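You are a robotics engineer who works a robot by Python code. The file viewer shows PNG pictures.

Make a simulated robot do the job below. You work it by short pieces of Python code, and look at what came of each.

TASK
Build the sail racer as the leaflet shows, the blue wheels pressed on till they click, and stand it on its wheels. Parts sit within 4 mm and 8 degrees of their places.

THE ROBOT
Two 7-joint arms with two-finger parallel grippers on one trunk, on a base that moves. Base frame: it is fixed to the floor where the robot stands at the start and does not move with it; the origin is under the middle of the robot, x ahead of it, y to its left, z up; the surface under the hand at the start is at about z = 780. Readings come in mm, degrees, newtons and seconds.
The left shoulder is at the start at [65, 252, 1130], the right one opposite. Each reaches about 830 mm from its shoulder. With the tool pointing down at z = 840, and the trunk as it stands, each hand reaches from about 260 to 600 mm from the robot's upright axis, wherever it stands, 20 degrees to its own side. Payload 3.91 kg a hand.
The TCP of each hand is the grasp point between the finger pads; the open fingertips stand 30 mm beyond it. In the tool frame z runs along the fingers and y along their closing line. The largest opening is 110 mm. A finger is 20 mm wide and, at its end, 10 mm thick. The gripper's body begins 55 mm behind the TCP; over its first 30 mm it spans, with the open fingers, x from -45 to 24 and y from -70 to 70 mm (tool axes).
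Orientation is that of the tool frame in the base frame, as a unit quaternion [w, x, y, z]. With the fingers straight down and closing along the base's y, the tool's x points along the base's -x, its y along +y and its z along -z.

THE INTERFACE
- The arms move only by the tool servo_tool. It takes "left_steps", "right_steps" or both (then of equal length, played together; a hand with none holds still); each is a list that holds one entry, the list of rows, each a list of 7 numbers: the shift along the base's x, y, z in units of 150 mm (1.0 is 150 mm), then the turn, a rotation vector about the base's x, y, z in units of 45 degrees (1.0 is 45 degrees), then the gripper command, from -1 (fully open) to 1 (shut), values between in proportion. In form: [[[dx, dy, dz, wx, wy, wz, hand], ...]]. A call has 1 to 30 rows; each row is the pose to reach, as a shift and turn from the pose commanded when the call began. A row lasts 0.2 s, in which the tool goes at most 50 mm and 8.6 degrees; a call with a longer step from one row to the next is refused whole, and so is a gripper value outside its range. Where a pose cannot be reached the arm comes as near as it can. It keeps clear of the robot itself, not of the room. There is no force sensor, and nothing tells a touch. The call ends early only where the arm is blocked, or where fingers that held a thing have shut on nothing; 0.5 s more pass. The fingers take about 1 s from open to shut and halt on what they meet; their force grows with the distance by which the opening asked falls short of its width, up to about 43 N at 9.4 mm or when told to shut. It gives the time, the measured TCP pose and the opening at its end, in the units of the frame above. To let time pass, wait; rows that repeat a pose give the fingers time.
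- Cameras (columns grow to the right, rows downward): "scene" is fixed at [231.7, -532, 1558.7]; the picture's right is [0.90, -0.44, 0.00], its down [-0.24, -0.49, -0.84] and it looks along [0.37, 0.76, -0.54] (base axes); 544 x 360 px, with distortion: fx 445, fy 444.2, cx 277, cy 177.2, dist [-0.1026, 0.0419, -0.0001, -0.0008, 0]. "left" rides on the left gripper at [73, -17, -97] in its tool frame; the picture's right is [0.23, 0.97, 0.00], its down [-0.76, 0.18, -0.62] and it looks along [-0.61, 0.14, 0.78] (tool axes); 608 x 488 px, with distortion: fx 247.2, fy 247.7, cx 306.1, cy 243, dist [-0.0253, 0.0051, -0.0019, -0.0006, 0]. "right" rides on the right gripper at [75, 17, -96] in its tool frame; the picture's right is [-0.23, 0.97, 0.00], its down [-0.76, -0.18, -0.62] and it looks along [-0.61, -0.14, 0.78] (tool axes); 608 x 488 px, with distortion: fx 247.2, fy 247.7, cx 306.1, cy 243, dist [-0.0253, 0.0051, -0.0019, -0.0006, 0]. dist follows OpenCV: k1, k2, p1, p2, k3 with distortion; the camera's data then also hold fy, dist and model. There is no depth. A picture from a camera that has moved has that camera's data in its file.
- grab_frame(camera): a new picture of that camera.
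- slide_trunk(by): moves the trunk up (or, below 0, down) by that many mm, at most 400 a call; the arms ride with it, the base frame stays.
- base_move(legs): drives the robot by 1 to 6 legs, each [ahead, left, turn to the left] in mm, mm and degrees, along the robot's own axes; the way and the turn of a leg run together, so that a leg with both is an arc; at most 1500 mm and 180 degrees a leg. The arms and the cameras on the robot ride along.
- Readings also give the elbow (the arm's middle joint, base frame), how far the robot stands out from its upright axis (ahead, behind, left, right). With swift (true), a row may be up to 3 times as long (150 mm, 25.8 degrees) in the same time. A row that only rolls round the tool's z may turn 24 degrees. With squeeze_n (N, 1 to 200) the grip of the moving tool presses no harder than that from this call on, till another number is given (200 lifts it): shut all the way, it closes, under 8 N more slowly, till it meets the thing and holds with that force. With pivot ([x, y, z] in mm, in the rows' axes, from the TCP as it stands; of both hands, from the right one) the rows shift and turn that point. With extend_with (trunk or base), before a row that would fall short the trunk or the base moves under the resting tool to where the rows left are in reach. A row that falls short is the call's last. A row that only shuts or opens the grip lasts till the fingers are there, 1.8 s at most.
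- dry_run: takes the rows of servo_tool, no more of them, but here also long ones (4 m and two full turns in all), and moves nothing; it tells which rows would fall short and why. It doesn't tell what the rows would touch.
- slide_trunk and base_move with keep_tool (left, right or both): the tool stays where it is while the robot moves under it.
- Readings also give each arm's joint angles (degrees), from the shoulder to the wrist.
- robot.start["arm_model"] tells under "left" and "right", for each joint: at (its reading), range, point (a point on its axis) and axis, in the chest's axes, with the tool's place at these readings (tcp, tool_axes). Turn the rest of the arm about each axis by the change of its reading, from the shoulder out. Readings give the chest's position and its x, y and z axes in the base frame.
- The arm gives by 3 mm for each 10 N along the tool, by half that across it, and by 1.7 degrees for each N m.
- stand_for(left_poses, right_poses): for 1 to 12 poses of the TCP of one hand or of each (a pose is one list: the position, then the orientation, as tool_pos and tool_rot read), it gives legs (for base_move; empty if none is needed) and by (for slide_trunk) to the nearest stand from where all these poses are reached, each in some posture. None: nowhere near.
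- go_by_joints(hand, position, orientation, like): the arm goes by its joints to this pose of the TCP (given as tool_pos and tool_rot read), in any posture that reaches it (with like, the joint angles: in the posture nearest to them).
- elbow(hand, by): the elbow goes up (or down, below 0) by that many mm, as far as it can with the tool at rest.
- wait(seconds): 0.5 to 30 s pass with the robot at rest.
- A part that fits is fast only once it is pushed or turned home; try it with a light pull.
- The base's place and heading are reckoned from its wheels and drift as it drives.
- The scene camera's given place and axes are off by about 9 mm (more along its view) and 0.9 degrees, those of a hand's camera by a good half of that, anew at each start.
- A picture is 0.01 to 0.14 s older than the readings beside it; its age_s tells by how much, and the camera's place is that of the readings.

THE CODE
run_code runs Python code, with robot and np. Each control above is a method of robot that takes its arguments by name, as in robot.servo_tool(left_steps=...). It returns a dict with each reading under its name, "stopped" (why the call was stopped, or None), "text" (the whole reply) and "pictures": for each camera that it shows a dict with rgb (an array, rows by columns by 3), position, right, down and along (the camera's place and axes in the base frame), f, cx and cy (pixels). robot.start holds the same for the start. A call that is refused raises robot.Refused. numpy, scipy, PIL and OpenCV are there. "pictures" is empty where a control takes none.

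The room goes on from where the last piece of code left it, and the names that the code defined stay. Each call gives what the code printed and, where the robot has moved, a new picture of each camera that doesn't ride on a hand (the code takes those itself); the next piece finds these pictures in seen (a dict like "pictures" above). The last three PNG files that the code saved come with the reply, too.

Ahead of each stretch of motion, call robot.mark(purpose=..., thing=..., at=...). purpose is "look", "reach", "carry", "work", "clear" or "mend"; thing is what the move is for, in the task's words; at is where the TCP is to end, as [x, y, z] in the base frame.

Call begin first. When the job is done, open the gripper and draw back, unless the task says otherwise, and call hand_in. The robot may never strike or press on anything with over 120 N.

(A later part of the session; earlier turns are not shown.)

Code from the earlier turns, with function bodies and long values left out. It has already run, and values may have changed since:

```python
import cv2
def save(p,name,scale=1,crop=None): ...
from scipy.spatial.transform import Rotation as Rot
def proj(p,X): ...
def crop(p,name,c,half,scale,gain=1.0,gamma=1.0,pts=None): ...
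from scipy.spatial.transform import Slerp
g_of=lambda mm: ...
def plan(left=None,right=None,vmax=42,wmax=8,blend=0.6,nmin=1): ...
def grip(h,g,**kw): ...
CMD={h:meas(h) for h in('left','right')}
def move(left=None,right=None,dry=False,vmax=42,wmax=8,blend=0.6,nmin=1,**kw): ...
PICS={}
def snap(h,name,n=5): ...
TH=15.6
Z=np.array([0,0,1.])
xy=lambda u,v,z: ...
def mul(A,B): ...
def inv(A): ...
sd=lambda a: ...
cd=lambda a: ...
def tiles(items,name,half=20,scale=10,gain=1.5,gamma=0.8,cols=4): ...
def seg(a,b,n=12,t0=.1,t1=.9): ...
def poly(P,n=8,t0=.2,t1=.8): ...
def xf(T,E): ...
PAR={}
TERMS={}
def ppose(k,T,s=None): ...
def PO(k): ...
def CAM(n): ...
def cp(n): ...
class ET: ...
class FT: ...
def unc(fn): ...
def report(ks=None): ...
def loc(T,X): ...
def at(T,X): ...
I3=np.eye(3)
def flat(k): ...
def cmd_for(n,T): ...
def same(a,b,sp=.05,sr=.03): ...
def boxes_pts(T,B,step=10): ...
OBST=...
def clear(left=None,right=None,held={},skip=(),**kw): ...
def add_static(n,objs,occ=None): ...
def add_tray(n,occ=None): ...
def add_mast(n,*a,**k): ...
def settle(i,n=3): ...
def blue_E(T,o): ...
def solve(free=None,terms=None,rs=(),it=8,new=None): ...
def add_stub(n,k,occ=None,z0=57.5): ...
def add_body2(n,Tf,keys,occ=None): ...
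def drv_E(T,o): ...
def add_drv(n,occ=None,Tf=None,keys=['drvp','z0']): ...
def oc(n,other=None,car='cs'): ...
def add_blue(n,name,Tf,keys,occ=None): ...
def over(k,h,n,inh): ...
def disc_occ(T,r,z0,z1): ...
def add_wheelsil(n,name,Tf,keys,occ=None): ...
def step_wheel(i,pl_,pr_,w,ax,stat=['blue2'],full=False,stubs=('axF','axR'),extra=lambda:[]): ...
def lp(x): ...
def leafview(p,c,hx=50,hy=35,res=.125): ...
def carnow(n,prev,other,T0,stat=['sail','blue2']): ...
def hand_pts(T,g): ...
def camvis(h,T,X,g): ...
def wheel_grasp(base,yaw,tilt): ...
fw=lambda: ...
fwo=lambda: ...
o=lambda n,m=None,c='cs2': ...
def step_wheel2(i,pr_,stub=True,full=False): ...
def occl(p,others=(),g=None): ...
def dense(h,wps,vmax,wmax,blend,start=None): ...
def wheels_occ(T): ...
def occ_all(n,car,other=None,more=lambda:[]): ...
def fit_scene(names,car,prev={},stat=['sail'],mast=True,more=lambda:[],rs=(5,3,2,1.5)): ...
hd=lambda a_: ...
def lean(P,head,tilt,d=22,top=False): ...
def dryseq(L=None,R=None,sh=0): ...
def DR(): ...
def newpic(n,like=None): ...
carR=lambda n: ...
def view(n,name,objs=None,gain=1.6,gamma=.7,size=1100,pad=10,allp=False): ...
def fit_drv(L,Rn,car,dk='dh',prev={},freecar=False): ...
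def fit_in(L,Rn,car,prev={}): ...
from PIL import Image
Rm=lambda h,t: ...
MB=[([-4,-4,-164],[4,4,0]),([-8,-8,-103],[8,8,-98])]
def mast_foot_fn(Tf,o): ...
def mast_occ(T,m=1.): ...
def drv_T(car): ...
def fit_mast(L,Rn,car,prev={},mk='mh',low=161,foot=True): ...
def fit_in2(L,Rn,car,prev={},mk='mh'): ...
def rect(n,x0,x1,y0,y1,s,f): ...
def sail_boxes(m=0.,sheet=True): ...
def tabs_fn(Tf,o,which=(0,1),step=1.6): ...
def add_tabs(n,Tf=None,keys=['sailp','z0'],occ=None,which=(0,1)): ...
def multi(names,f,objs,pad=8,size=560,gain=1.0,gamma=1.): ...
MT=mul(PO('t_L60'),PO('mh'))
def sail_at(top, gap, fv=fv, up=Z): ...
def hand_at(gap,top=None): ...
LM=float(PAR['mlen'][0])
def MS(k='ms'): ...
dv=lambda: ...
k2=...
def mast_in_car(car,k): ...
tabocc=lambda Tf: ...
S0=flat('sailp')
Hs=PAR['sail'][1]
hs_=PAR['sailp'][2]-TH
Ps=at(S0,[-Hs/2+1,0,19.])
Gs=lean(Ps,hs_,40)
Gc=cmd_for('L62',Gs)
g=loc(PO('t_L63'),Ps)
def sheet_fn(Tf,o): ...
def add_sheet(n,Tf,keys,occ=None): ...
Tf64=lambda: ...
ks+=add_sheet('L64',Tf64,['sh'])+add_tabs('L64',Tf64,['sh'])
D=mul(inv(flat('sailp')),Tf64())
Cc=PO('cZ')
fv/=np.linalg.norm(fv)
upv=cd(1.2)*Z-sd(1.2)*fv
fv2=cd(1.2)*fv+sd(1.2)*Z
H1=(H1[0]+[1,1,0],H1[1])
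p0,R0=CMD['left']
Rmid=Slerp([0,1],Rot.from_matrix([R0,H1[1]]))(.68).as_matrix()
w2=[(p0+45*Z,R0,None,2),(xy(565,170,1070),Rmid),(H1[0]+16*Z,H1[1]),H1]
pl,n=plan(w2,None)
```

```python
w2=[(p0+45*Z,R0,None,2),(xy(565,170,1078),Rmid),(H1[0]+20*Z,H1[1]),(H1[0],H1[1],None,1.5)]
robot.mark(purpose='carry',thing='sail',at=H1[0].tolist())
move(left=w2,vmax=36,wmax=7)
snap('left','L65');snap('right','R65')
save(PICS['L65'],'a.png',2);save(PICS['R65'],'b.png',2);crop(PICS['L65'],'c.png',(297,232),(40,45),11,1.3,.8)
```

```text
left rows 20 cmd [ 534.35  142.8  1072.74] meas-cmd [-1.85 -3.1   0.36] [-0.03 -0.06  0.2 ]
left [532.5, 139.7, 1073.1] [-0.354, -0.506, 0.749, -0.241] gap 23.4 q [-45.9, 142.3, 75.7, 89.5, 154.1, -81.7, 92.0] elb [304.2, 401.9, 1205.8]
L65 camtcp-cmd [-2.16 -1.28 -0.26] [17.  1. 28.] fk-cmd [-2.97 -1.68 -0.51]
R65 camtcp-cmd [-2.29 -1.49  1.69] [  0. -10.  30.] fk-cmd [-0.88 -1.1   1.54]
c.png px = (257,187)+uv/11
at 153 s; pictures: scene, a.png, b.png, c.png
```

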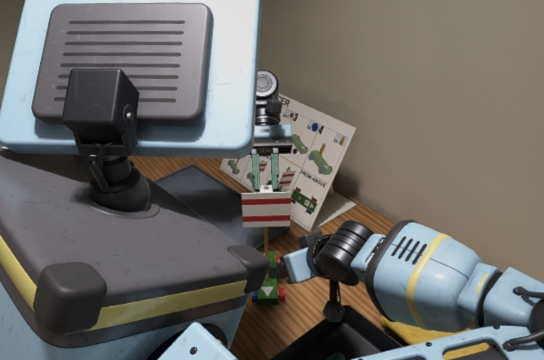

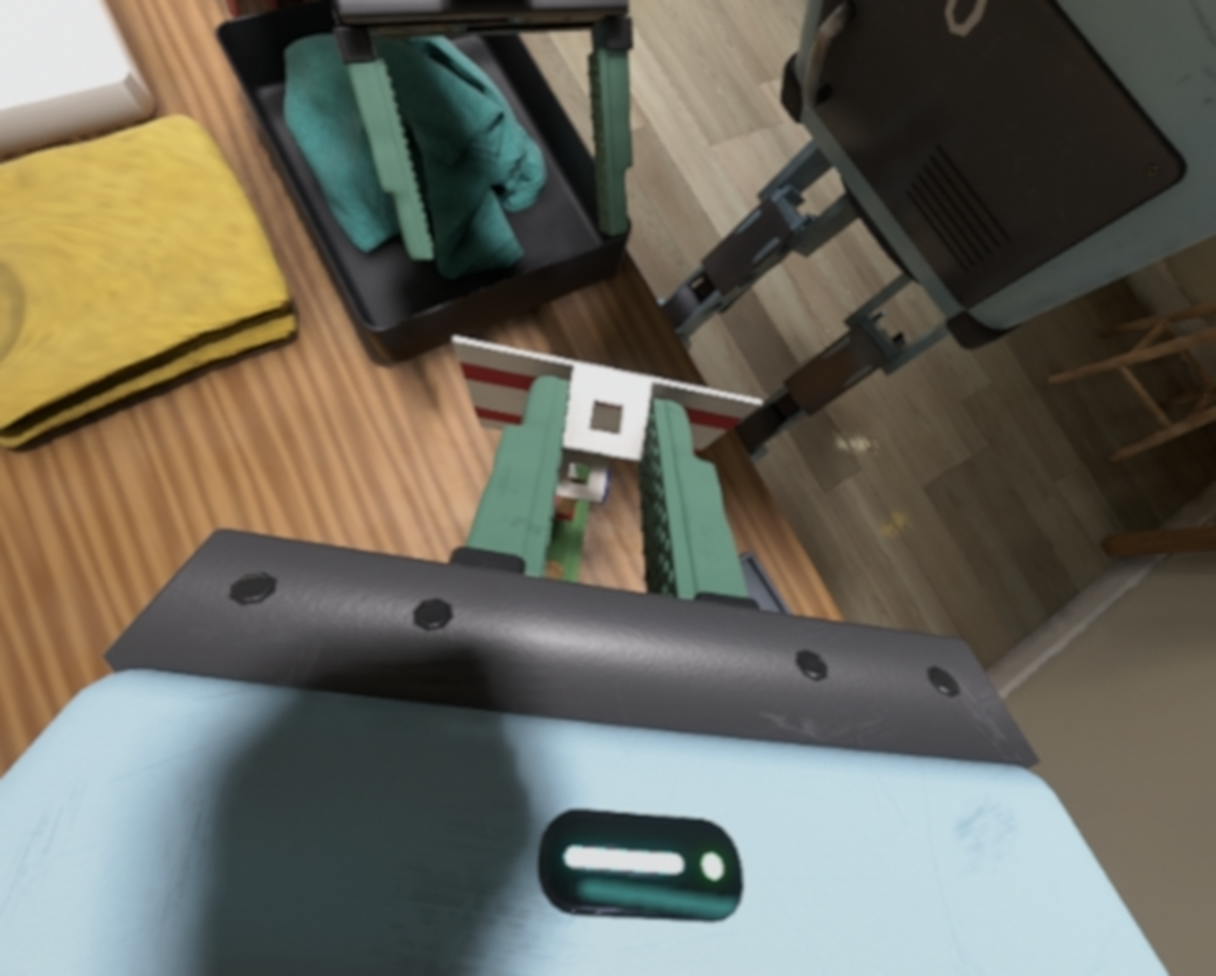

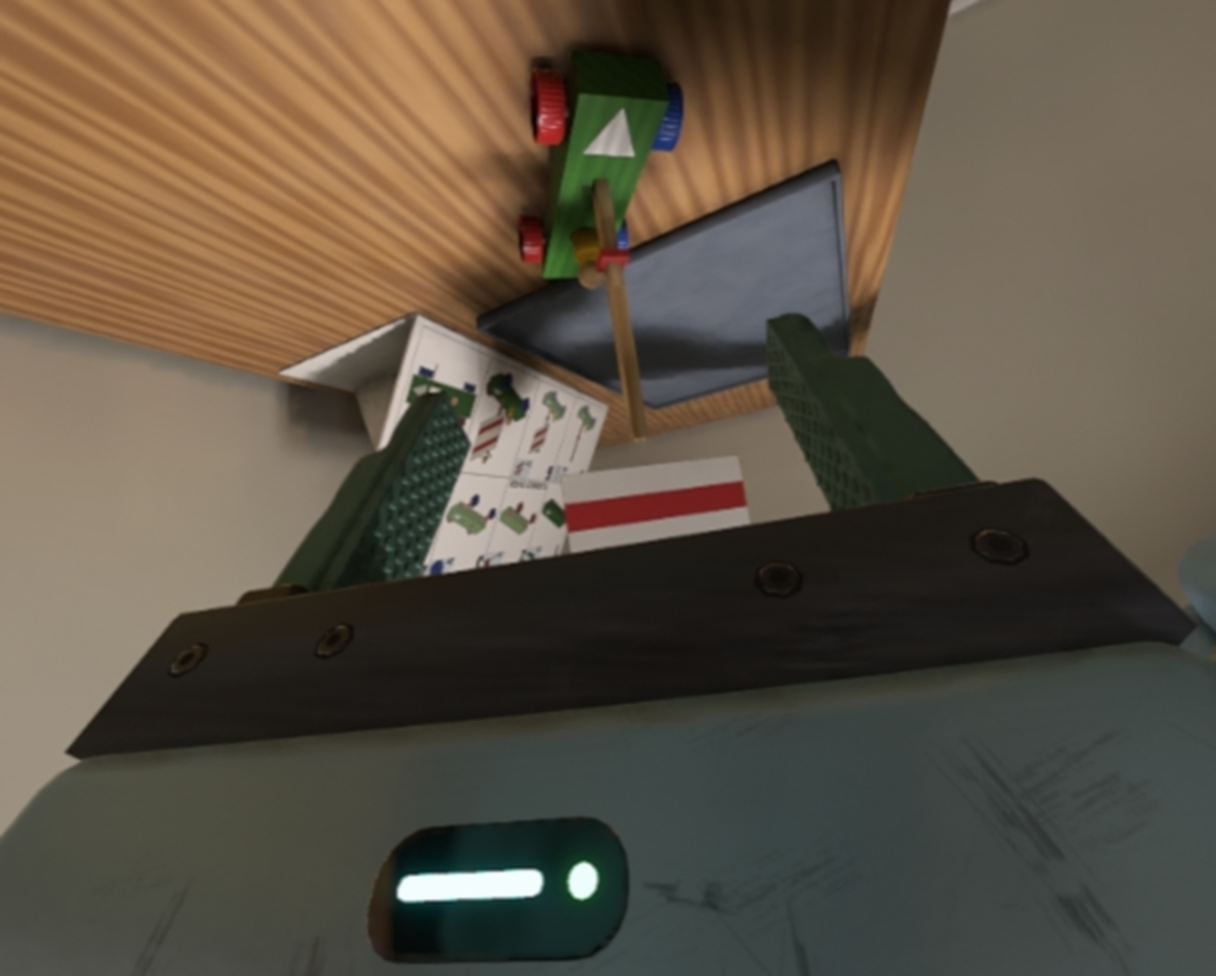

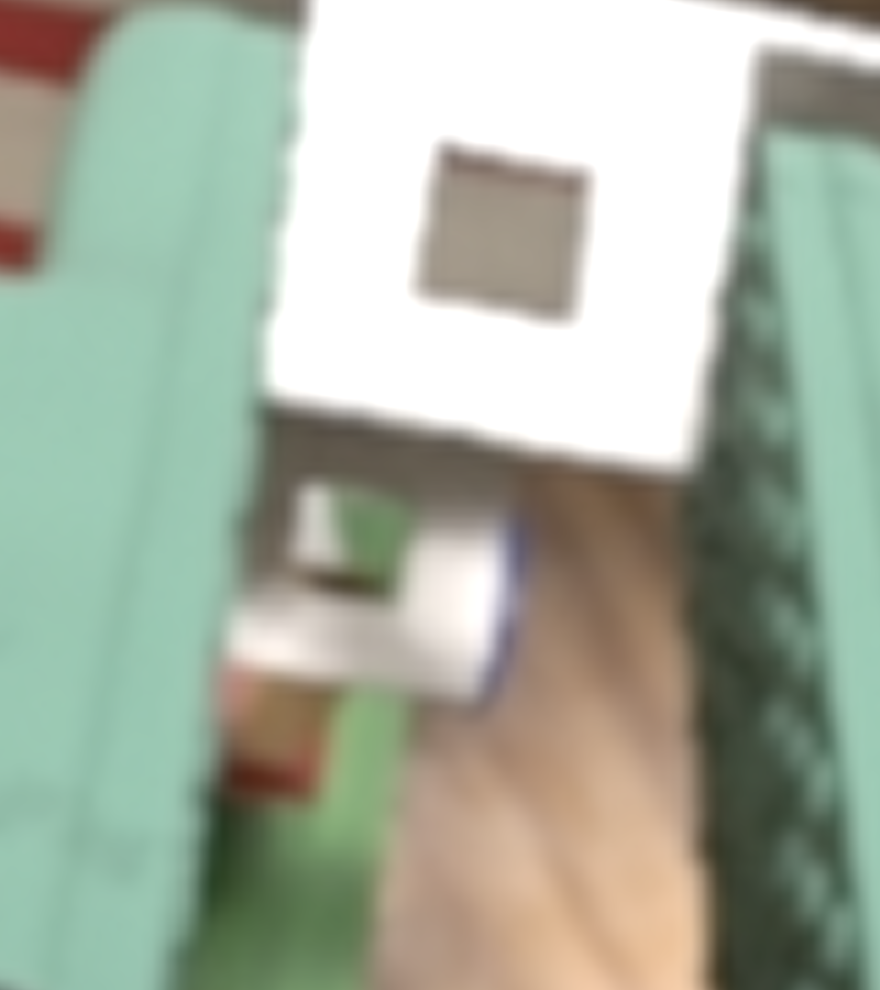

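```python
def tabs_top_fn(Tf,which=(0,1)):
    # outlines of the upper faces (seen from above)
    def geo():
        W,H_,t=PAR['sail'][:3];tw,th,tt,hs,hz=PAR['tab'];E=[]
        for i,x in enumerate((-H_/2,H_/2-tt)):
            if i not in which:continue
            for s_ in(1,-1):
                E.append(seg([x,s_*tw/2,t],[x,s_*tw/2,th],14,.15,.9))
                E.append(seg([x,s_*hs/2,hz-hs/2],[x,s_*hs/2,hz+hs/2],6,.22,.78));E.append(seg([x,-hs/2,hz+s_*hs/2],[x,hs/2,hz+s_*hs/2],6,.22,.78))
            E.append(seg([x,-tw/2,th],[x,tw/2,th],14,.1,.9))
        for s_ in(1,-1):E.append(seg([-H_/2,s_*14,t+.3],[-H_/2,s_*W/2,t+.3],10,.05,.95))
        return np.vstack(E)
    return lambda:xf(Tf(),geo())
def sail_occ(T,m=.7): return [(T,sail_boxes(m))]
def fit_sail(L,Rn,car,mk,sk='sh',prev={},freem=True):
    for n in(L,Rn):newpic(n,prev.get(n))
    Tf=lambda:mul(PO('t_'+L),PO(sk));Mf=lambda:MS(mk);dv=lambda:disc_occ(drv_T(car),10.5,9,46);ts=['t_'+L,'t_'+Rn]
    k0=add_sheet(L,Tf,[sk]);TERMS[(L,'tabs')]=ET(L,tabs_top_fn(Tf),[sk,'tab','sail'],lambda:[(Tf(),[([-41,-12.6,0],[-39,12.6,27.2])])],sig=.4);k0.append((L,'tabs'))
    solve([sk],rs=(2.5,1.5),new=k0)
    o1,o2=occ_all(Rn,car,L,lambda:mast_occ(Mf(),1.5)+dv()+sail_occ(Tf(),3));k1=add_tray(Rn,o1)+add_body2(Rn,lambda:PO(car),[car],o2)
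    solve(['t_'+Rn,car],rs=(3,1.5),new=k1)
    k2=add_mast(Rn,occ_all(Rn,car,L,lambda:dv()+sail_occ(Tf(),2))[0],Mf,[mk],142)+add_sheet(Rn,Tf,[sk,'t_'+L])
    solve(['t_'+L,mk],rs=(5,3,1.5),new=k2)
    o1,o2=occ_all(L,car,Rn,lambda:mast_occ(Mf(),1.5)+dv()+sail_occ(Tf(),1.2));k3=add_tray(L,o1)+add_body2(L,lambda:PO(car),[car],o2)+add_mast(L,lambda:sail_occ(Tf(),.8),Mf,[mk],142)
    solve(['t_'+L,mk],rs=(3,2,1.5),new=k3);ks=k0+k1+k2+k3
    solve(ts+[car,mk,sk],rs=(1.5,),new=ks);report(ks)
    def f():
        T=Tf();C=PO(car)[1];top=Mf()[0];H_=PAR['sail'][1];hz=PAR['tab'][4];D=C.T@T[1];ax=Mf()[1][:,2]
        out=[]
        for x in(H_/2,-H_/2+PAR['tab'][2]):
            P=at(T,[x,0,hz]);g=(P-top)@ax;out+=list((C.T@(P-top-min(g,0)*ax))[:2])+[g]
        return np.r_[out,np.degrees(-D[:2,0]),np.degrees(np.arctan2(-D[1,2],-D[0,2]))]
    print('lower eye, upper eye rel. mast (car axes), lean, yaw',*unc(f));print('mast',mast_in_car(car,mk));print([PAR[k] for k in ts+[sk,car]],'act-cmd',PO('t_'+L)[0]-PICS[L]['cmd']['left'][0]);return f()
e=fit_sail('L65','R65','cZ','ms',prev={'R65':'R62'})
def show_top(L,mk,f,sk='sh',half=(28,36),scale=14,gain=1.5,gamma=.7,pts=True):
    T=mul(PO('t_'+L),PO(sk));E=tabs_top_fn(lambda:T)()[:,:3];M=MS(mk)
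    E2=xf(M,np.vstack([poly([[4,4,0],[4,-4,0],[-4,-4,0],[-4,4,0]],3,0,.67),poly([[7.8,7.8,-98],[7.8,-7.8,-98],[-7.8,-7.8,-98],[-7.8,7.8,-98]],2,0,.5)]))[:,:3]
    c=(293,230);crop(PICS[L],f,c,half,scale,gain,gamma,proj(cp(L),E) if pts else None)
    if pts:
        im=np.array(Image.open(f))
        for q in proj(cp(L),E2):cv2.circle(im,(int(round((q[0]-c[0]+half[0])*scale)),int(round((q[1]-c[1]+half[1])*scale))),2,(0,255,255),-1)
        Image.fromarray(im).save(f)
show_top('L65','ms','a.png');view('R65','b.png',['mast','sheet']);view('L65','c.png',['mast','sheet','tabs','body'],1,1)
```

```text
{('L65', 'sheet'): (81, 0.34), ('L65', 'tabs'): (105, 0.13), ('R65', 'tray'): (85, 0.1), ('R65', 'body'): (152, 0.16), ('R65', 'mast'): (110, 0.15), ('R65', 'sheet'): (96, 0.17), ('L65', 'tray'): (5, 0.19), ('L65', 'body'): (21, 0.13), ('L65', 'mast'): (27, 0.35)}
lower eye, upper eye rel. mast (car axes), lean, yaw [ 0.83  0.49 18.08 -0.33  1.09 99.87 -0.81  0.42  0.22] [0.23 0.16 0.19 0.29 0.24 0.19 0.12 0.1  0.12]
mast [  0.34  -0.29 -16.42  -2.35   0.32  -0.37]
[array([-0.26, -0.67, -0.61,  0.01,  0.06, -0.04]), array([-0.1 , -0.29, -0.24,  0.  , -0.05, -0.03]), array([-0.12, -0.81,  0.32, -0.25,  0.16, -0.22]), array([ 0.52,  0.56,  0.02, -0.01,  0.09, -0.09])] act-cmd [-1.23 -2.66 -0.56]
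a.png px = (265,194)+uv/14
b.png px = (270,85)+uv/5
c.png px = (217,159)+uv/6
at 153 s; pictures: a.png, b.png, c.png
```

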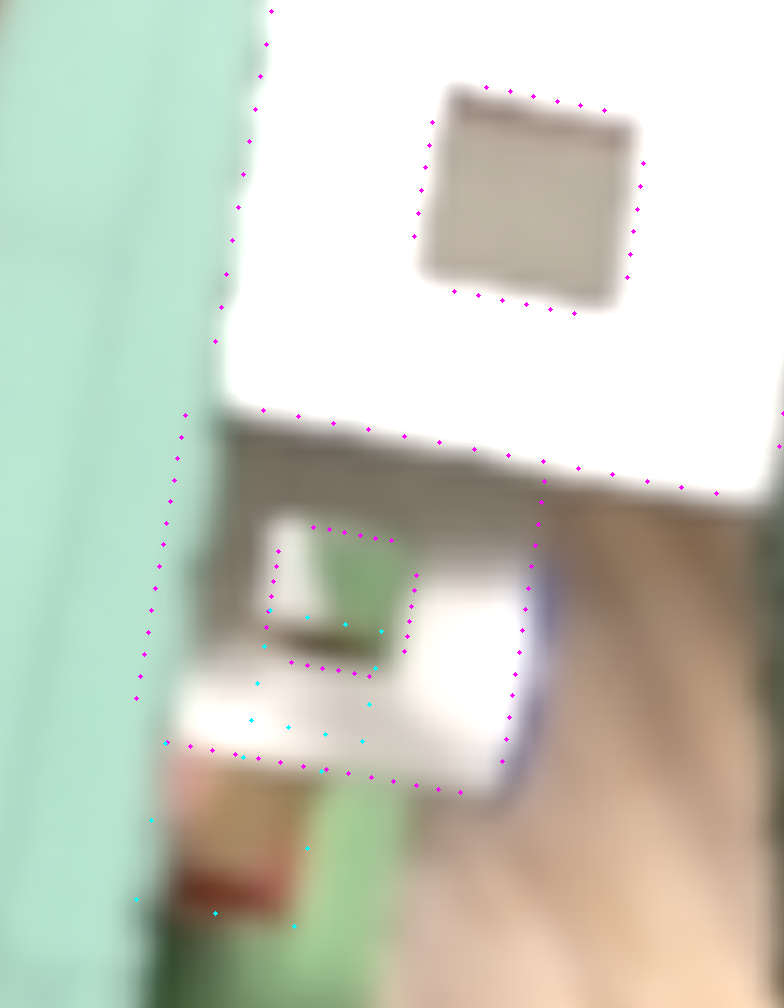

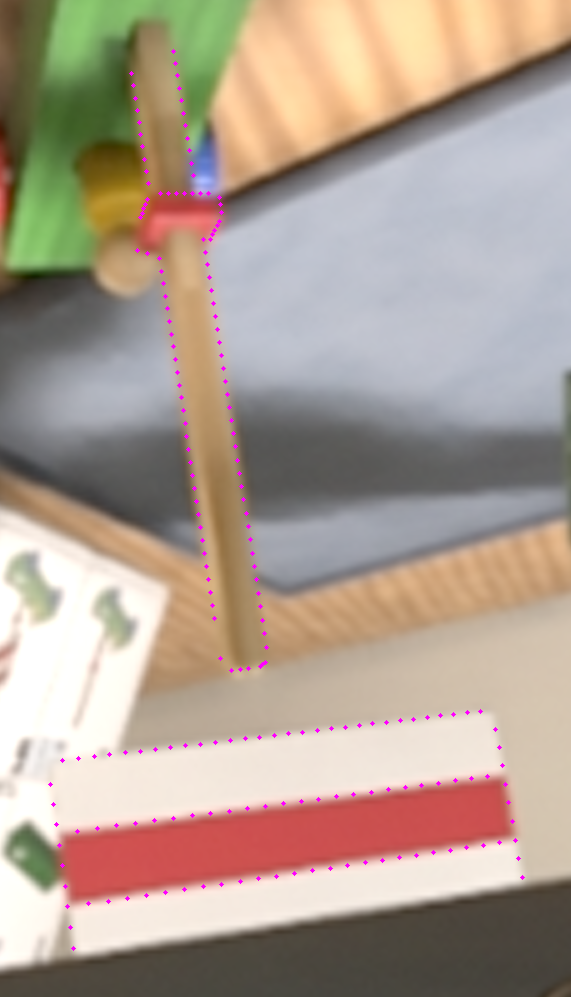

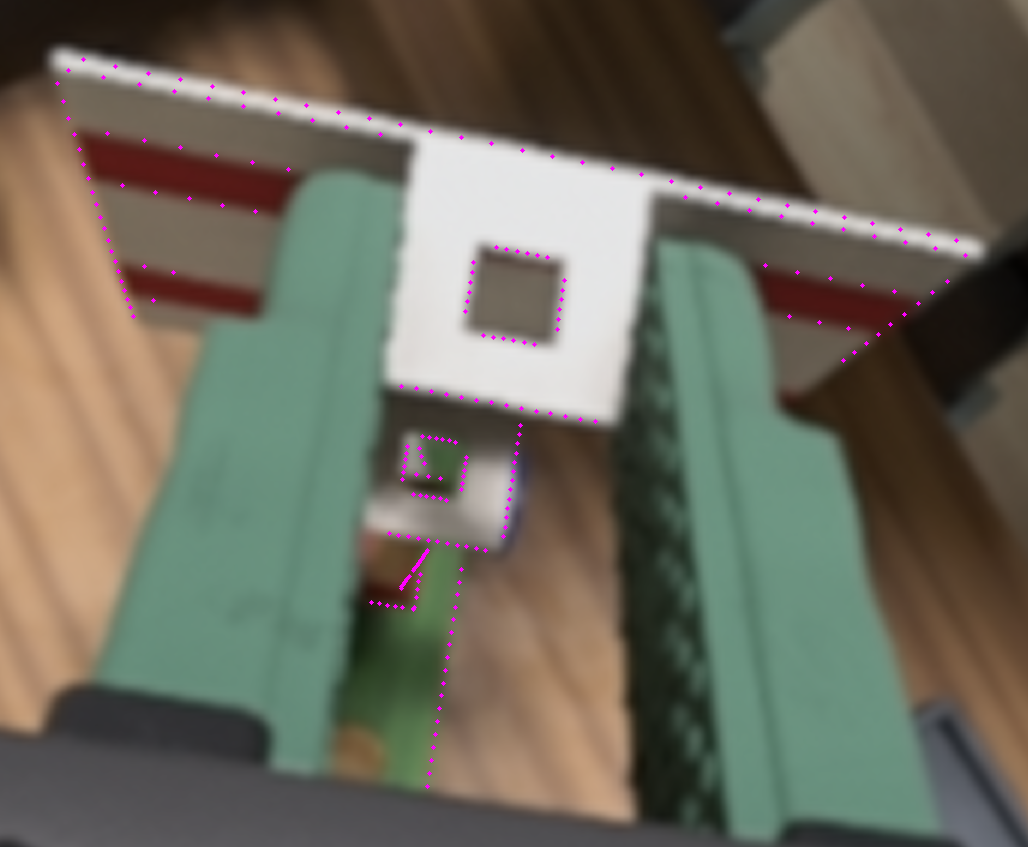

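```python
Cc=PO('cZ');p0,R0=CMD['left'];pt=p0+Cc[1]@np.array([-.9,-.45,-(e[2]-2.4)])
robot.mark(purpose='carry',thing='sail',at=(pt-100*Z).tolist())
move(left=[(pt+7*Z,R0),(pt,R0)],vmax=3.5)
snap('left','L66',8);snap('right','R66')
e=fit_sail('L66','R66','cZ','ms',prev={'R66':'R65','L66':'L65'})
show_top('L66','ms','a.png');view('R66','b.png',['mast','sheet']);show_top('L66','ms','c.png',pts=False,gain=2.2)
```

```text
left rows 7 cmd [ 534.35  143.76 1057.06] meas-cmd [-1.55 -3.96 -0.06] [ 0.07 -0.12  0.31]
left [532.8, 139.8, 1057.0] [-0.353, -0.507, 0.749, -0.241] gap 23.4 q [-47.0, 142.2, 74.9, 89.8, 153.3, -80.6, 90.9] elb [304.6, 403.3, 1200.0]
L66 camtcp-cmd [-1.63 -1.01  0.53] [29. 10. 30.] fk-cmd [-2.38 -1.77  0.5 ]
R66 camtcp-cmd [-2.28 -1.59  1.7 ] [  1. -10.  30.] fk-cmd [-0.88 -1.2   1.54]
{('L66', 'sheet'): (80, 0.29), ('L66', 'tabs'): (105, 0.12), ('R66', 'tray'): (85, 0.12), ('R66', 'body'): (153, 0.18), ('R66', 'mast'): (101, 0.15), ('R66', 'sheet'): (104, 0.13), ('L66', 'tray'): (6, 0.08), ('L66', 'body'): (17, 0.1), ('L66', 'mast'): (21, 0.18)}
lower eye, upper eye rel. mast (car axes), lean, yaw [-0.87  0.56  3.12 -1.78  1.19 84.9  -0.63  0.44  0.3 ] [0.27 0.15 0.21 0.32 0.22 0.21 0.11 0.1  0.11]
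mast [  0.34  -0.26 -16.39  -2.34   0.28  -0.4 ]
[array([ 0.02, -0.05, -0.09,  0.03,  0.01, -0.03]), array([ 0.03, -0.12, -0.57,  0.03, -0.04, -0.02]), array([-0.1 , -0.81,  0.34, -0.26,  0.12, -0.24]), array([ 0.52,  0.57,  0.02, -0.01,  0.12, -0.09])] act-cmd [-0.54 -2.33  0.14]
a.png px = (265,194)+uv/14
b.png px = (268,85)+uv/5
c.png px = (265,194)+uv/14
at 154 s; pictures: scene, a.png, b.png, c.png
```

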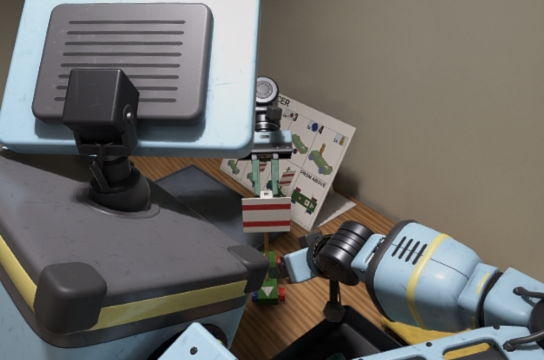

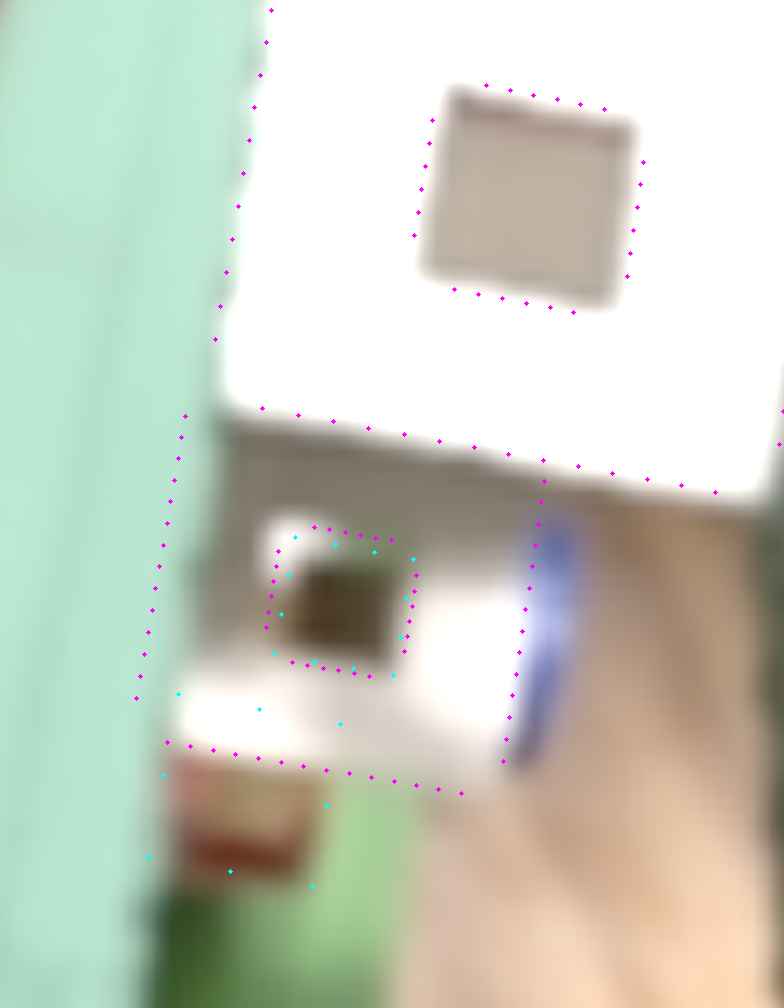

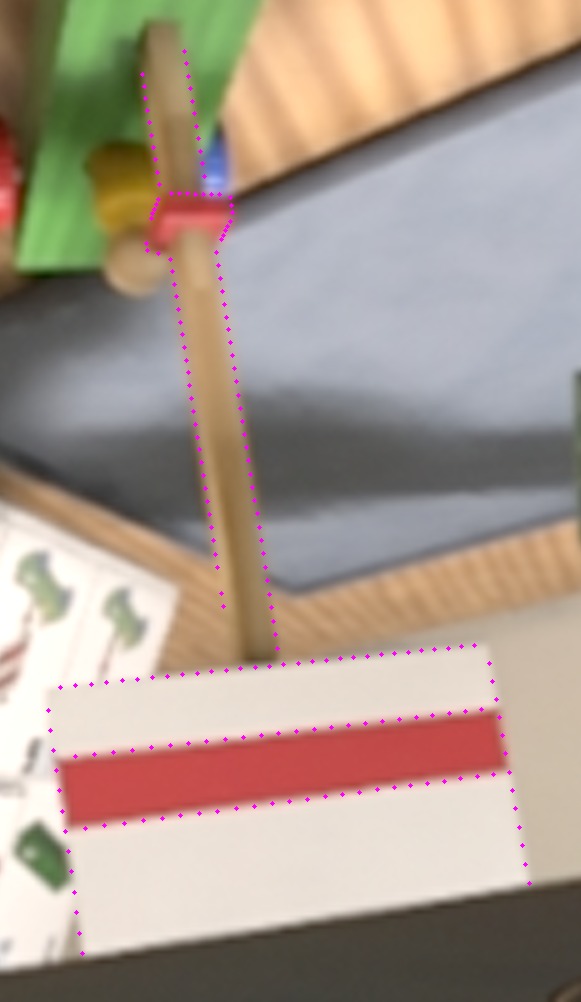

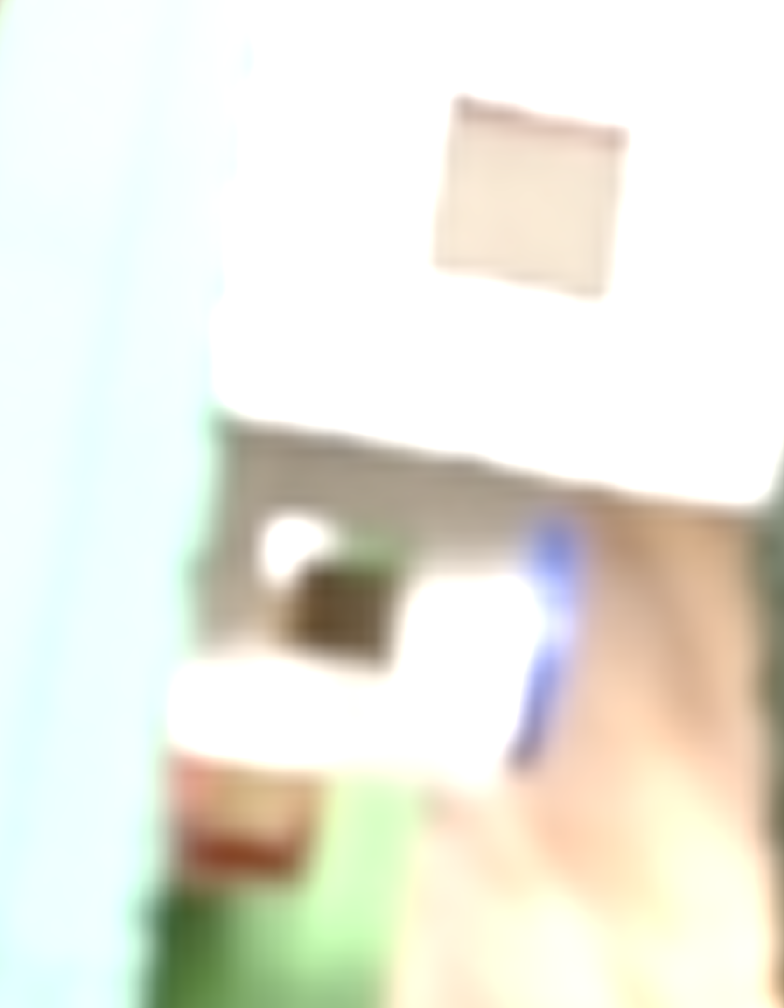

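```python
M0=PO('mastp')
L_=sorted([(round(float(np.linalg.norm(CAM(k[0])[0]-M0[0]))),k[0],np.round(loc(M0,CAM(k[0])[0])),np.round(proj(cp(k[0]),M0[0])[0])) for k,t in TERMS.items() if k[1]=='mast' and 'mastp' in t.keys],key=lambda x:x[0])
for x in L_[:14]:print(x)
it=[(PICS[n],proj(cp(n),M0[0])[0]) for n in('L53','L0','L30')]+[(PICS[n],proj(cp(n),MS()[0])[0]) for n in('R62','R65','L66')]
tiles(it,'a.png',14,14,1.3,.8,3)
```

```text
(119, 'L21', array([ -26., -116.,   -4.]), array([1244.,  705.]))
(123, 'L22', array([ -25., -118.,  -28.]), array([23430., 15080.]))
(123, 'L23', array([ -26., -118.,  -28.]), array([22664., 14626.]))
(161, 'L53', array([-159.,  -12.,   21.]), array([285., 283.]))
(188, 'L40', array([  -1., -187.,   17.]), array([1656.,  557.]))
(189, 'L20', array([  -6., -188.,   17.]), array([1591.,  581.]))
(198, 'L19', array([ -12., -186.,   67.]), array([721., 314.]))
(200, 'L18', array([ -12., -186.,   72.]), array([702., 306.]))
(200, 'L30', array([-108.,  -70.,  153.]), array([346., 246.]))
(201, 'L17', array([ -11., -186.,   76.]), array([690., 299.]))
(201, 'L39', array([   1., -187.,   75.]), array([715., 285.]))
(206, 'L16', array([ -12., -187.,   86.]), array([658., 286.]))
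(212, 'L3', array([  51., -101.,  179.]), array([386., 196.]))
(214, 'L9', array([  -9., -153.,  149.]), array([504., 226.]))
tile 0 (271, 269)
tile 1 (394, 168)
tile 2 (332, 232)
tile 3 (305, 205)
tile 4 (305, 204)
tile 5 (276, 223)
at 154 s; pictures: a.png
```

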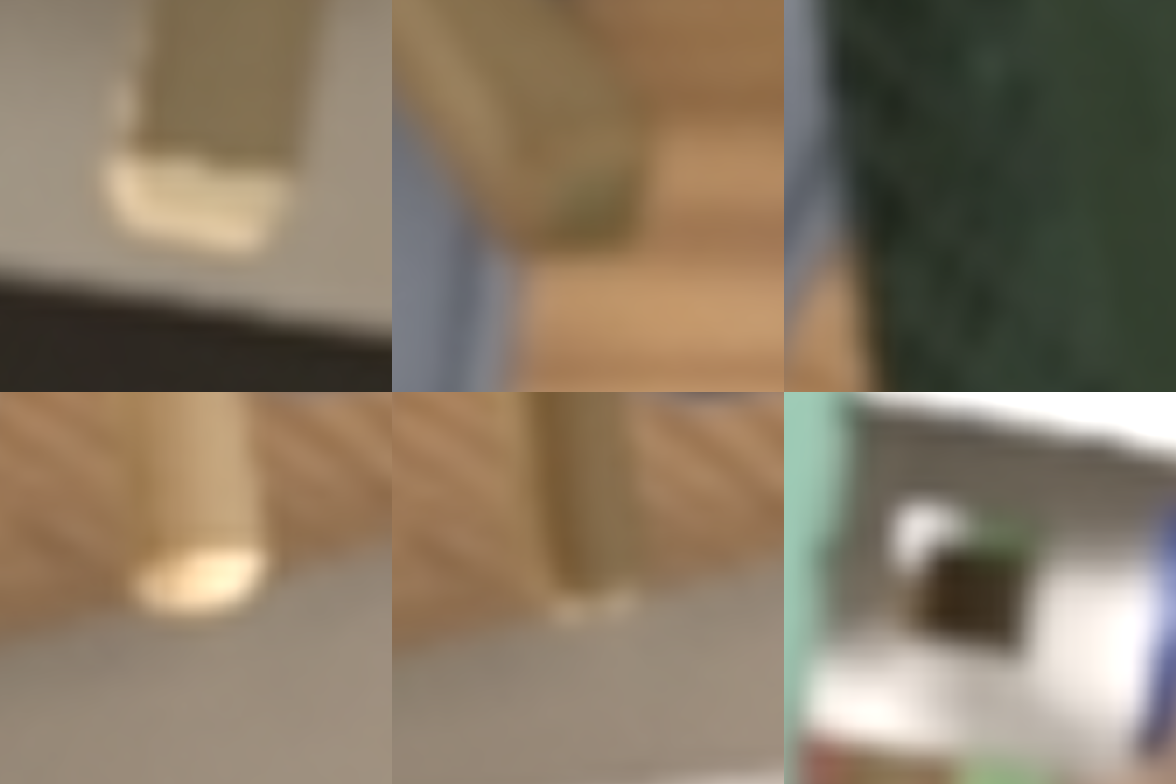

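```python
Cc=PO('cZ');p0,R0=CMD['left'];pt=p0+Cc[1]@np.array([.55,-.55,0])
robot.mark(purpose='carry',thing='sail',at=(pt-100*Z).tolist())
move(left=[(pt-1.5*Z,R0),(pt-9.5*Z,R0)],vmax=1.8)
snap('left','L67',6);snap('right','R67')
ppose('m67',PO('ms'),[.5,.5,.15,2,2,1])
e=fit_sail('L67','R67','cZ','m67',prev={'R67':'R66','L67':'L66'})
show_top('L67','m67','a.png',gain=1.2);view('R67','b.png',['mast','sheet'])
```

```text
left rows 7 cmd [ 533.63  143.46 1047.55] meas-cmd [-2.03 -2.56 -0.95] [ 0.07 -0.12  0.31]
left [531.6, 140.9, 1046.6] [-0.353, -0.507, 0.749, -0.241] gap 23.4 q [-47.7, 142.0, 74.3, 90.4, 152.8, -79.7, 90.1] elb [304.2, 404.0, 1193.3]
L67 camtcp-cmd [-2.28 -2.24 -0.4 ] [13. 12. 29.] fk-cmd [-3.1  -1.46 -0.19]
R67 camtcp-cmd [-2.28 -1.49  1.69] [  0. -10.  30.] fk-cmd [-0.88 -1.1   1.54]
{('L67', 'sheet'): (81, 0.29), ('L67', 'tabs'): (106, 0.11), ('R67', 'tray'): (79, 0.13), ('R67', 'body'): (154, 0.17), ('R67', 'mast'): (95, 0.12), ('R67', 'sheet'): (132, 0.14), ('L67', 'tray'): (6, 0.08), ('L67', 'body'): (17, 0.14), ('L67', 'mast'): (29, 0.45)}
lower eye, upper eye rel. mast (car axes), lean, yaw [ 0.33  0.22 -7.26 -0.16  0.86 74.49 -0.6   0.43  0.32] [0.24 0.15 0.21 0.29 0.2  0.21 0.11 0.1  0.11]
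mast [  0.82  -0.   -16.4   -2.87  -0.17  -0.56]
[array([-0.05,  0.13, -0.08,  0.12,  0.01, -0.02]), array([-0.07, -0.02, -0.67,  0.02, -0.07, -0.01]), array([-0.1 , -0.82,  0.34, -0.25,  0.1 , -0.24]), array([ 0.52,  0.57,  0.02, -0.01,  0.13, -0.1 ])] act-cmd [-1.17 -2.07 -0.75]
a.png px = (265,194)+uv/14
b.png px = (267,85)+uv/5
at 156 s; pictures: scene, a.png, b.png
```

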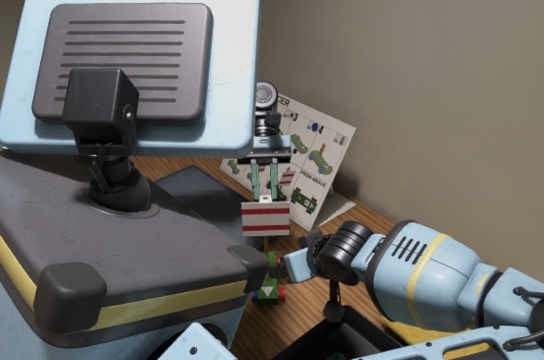

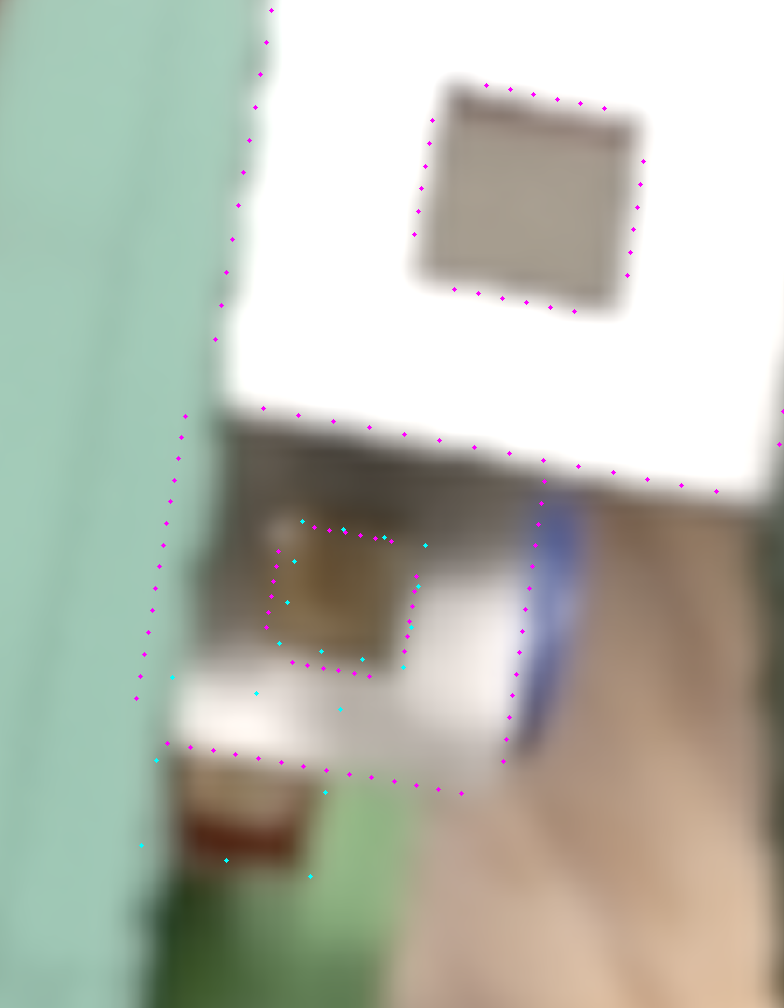

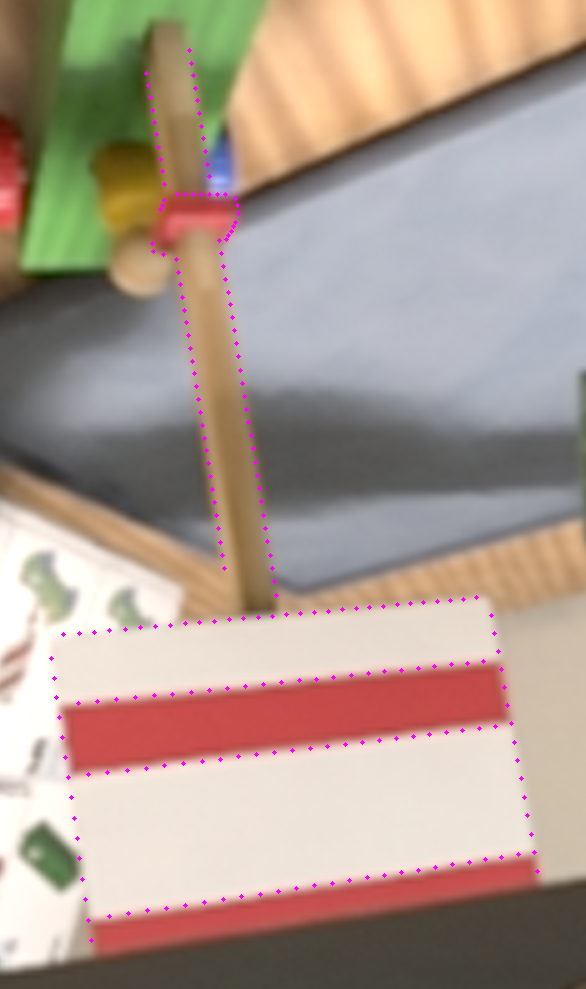

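```python
Cc=PO('cZ');foot=at(Cc,[PAR['body'][6]+.3,-.2,PAR['body'][2]/2-16.4])
def axis_shift(L):
    T=mul(PO('t_'+L),PO('sh'));P=at(T,[PAR['sail'][1]/2,0,PAR['tab'][4]]);a=T[1][:,0];d=foot-P;return d-(d@a)*a,a
sft,a=axis_shift('L67');print(Cc[1].T@sft)
p0,R0=CMD['left'];pt=p0+sft+a*(e[5]-3)
robot.mark(purpose='carry',thing='sail',at=(pt+19*a).tolist())
move(left=[(p0+sft*.9+a*28,R0),(pt,R0)],vmax=8)
snap('left','L68',6);snap('right','R68')
ppose('m68',(foot,Rot.align_vectors([-a],[PO('m67')[1][:,2]])[0].as_matrix()@PO('m67')[1]),[1,1,.15,2,2,1]);ppose('c68',PO('cZ'),[3,3,.15,.1,.1,2])
e=fit_sail('L68','R68','c68','m68',prev={'R68':'R67','L68':'L67'})
show_top('L68','m68','a.png',gain=1.1,half=(32,42),scale=12);view('R68','b.png',['mast','sheet','body'])
```

```text
[5.27 1.19 0.05]
left rows 11 cmd [532.25 137.46 976.12] meas-cmd [-2.05 -0.86 -0.92] [ 0.11 -0.09  0.18]
left [530.2, 136.6, 975.2] [-0.353, -0.506, 0.749, -0.24] gap 23.4 q [-54.8, 142.6, 72.4, 91.0, 148.5, -74.3, 86.0] elb [312.2, 405.9, 1161.6]
L68 camtcp-cmd [-1.86  0.06 -1.26] [17. -4. 29.] fk-cmd [-2.39 -2.58  0.45]
R68 camtcp-cmd [-2.29 -1.59  1.69] [  0. -10.  30.] fk-cmd [-1.53 -2.48  1.91]
{('L68', 'sheet'): (81, 0.25), ('L68', 'tabs'): (99, 0.18), ('R68', 'tray'): (44, 0.25), ('R68', 'body'): (142, 0.14), ('R68', 'mast'): (49, 0.13), ('R68', 'sheet'): (195, 0.14), ('L68', 'tray'): (5, 0.22), ('L68', 'body'): (14, 0.24), ('L68', 'mast'): (22, 0.09)}
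lower eye, upper eye rel. mast (car axes), lean, yaw [ -1.47   0.59 -78.38  -1.8    1.49   3.43  -0.67   0.43   0.16] [0.43 0.16 0.24 1.04 0.46 0.24 0.14 0.12 0.13]
mast [  0.4    0.13 -16.39  -0.45  -0.21  -0.51]
[array([ 0.17, -0.44,  0.78, -0.01,  0.09, -0.05]), array([ 0.02,  0.54, -0.68, -0.01, -0.06,  0.03]), array([-0.12, -0.8 ,  0.31, -0.28,  0.04, -0.25]), array([-0.07,  0.35,  0.01,  0.04, -0.  ,  0.05])] act-cmd [-0.75 -0.65 -0.31]
a.png px = (261,188)+uv/12
b.png px = (257,14)+uv/5
at 159 s; pictures: scene, a.png, b.png
```

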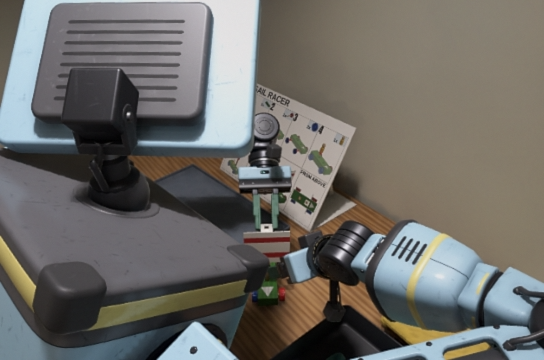

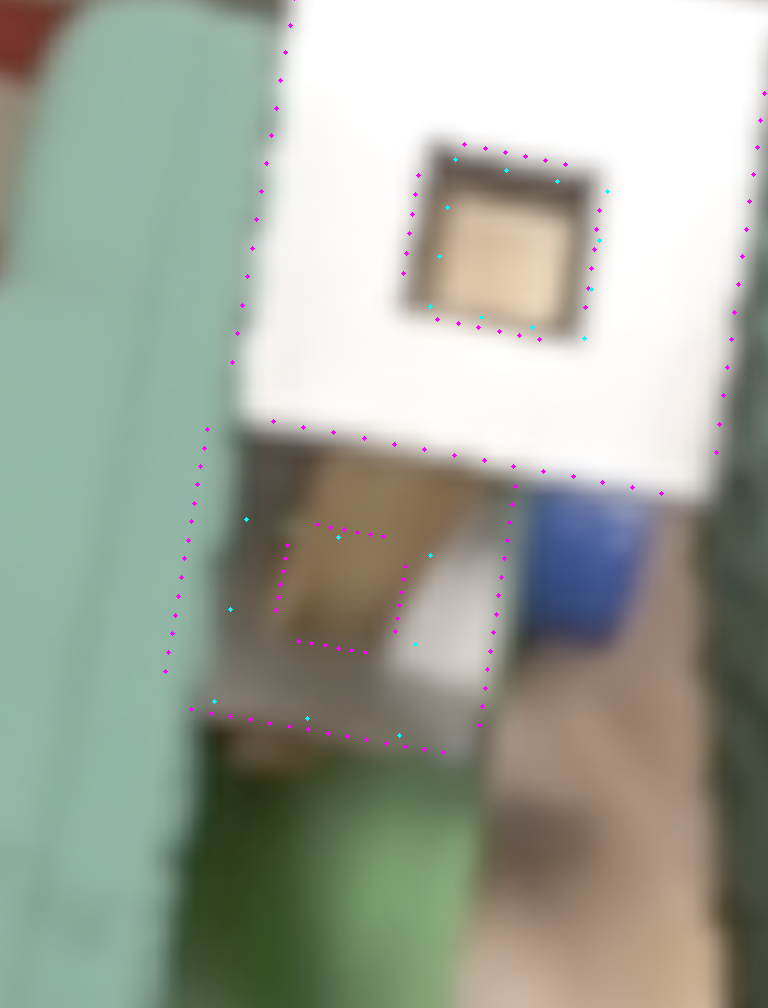

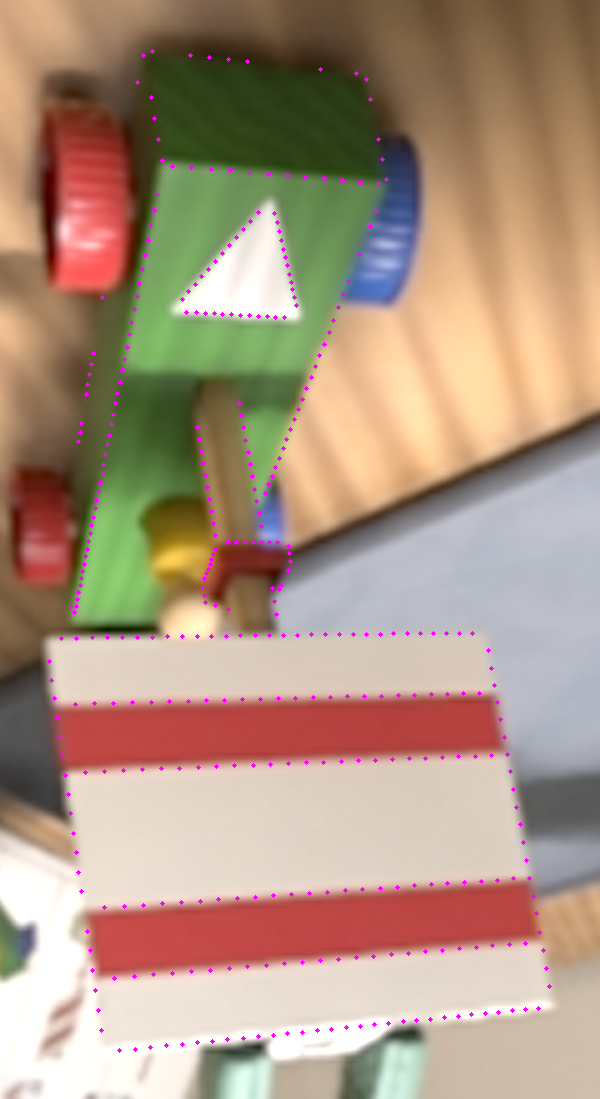

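```python
Cc=PO('c68');p0,R0=CMD['left'];d=Cc[1]@np.array([.5,-.4,0]);pt=p0+d+a*9.5
robot.mark(purpose='carry',thing='sail',at=(p0+d+19.3*a).tolist())
move(left=[(p0+d+2*a,R0),(pt,R0)],vmax=2.2)
snap('left','L69',5);snap('right','R69')
ppose('m69',PO('m68'),[.5,.5,.15,1,1,1]);ppose('c69',PO('c68'),[3,3,.15,.1,.1,2])
e=fit_sail('L69','R69','c69','m69',prev={'R69':'R68','L69':'L68'})
show_top('L69','m69','a.png',gain=1.0,gamma=.9,half=(32,42),scale=12);view('R69','b.png',['mast','sheet','body'])
```

```text
left rows 6 cmd [531.63 137.05 966.62] meas-cmd [-1.73 -1.35  0.98] [ 0.07 -0.12  0.31]
left [529.9, 135.7, 967.6] [-0.353, -0.507, 0.749, -0.241] gap 23.4 q [-55.6, 142.6, 72.0, 91.1, 148.1, -73.5, 85.4] elb [313.1, 405.5, 1156.9]
L69 camtcp-cmd [-2.31  0.09  0.67] [14.  0. 31.] fk-cmd [-2.6  -2.55  0.89]
R69 camtcp-cmd [-2.28 -1.49  1.7 ] [  1. -10.  30.] fk-cmd [-1.53 -2.48  1.91]
{('L69', 'sheet'): (81, 0.25), ('L69', 'tabs'): (99, 0.23), ('R69', 'tray'): (43, 0.18), ('R69', 'body'): (132, 0.15), ('R69', 'mast'): (45, 0.15), ('R69', 'sheet'): (195, 0.17), ('L69', 'tray'): (5, 0.11), ('L69', 'body'): (20, 0.18), ('L69', 'mast'): (32, 0.11)}
lower eye, upper eye rel. mast (car axes), lean, yaw [  0.07  -0.14 -87.12   0.45   0.34  -5.3   -0.7    0.39   0.28] [0.24 0.11 0.19 0.18 0.14 0.19 0.14 0.12 0.13]
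mast [  0.77  -0.02 -16.37  -0.96   0.06  -0.37]
[array([-0.  , -0.58, -0.35, -0.01,  0.05, -0.03]), array([ 0.22,  0.59, -0.5 , -0.02, -0.04,  0.03]), array([-0.14, -0.8 ,  0.3 , -0.29,  0.  , -0.26]), array([ 0.17,  0.31,  0.03,  0.04, -0.01, -0.03])] act-cmd [-0.99 -1.01  0.48]
a.png px = (261,188)+uv/12
b.png px = (256,14)+uv/5
at 160 s; pictures: scene, a.png, b.png
```

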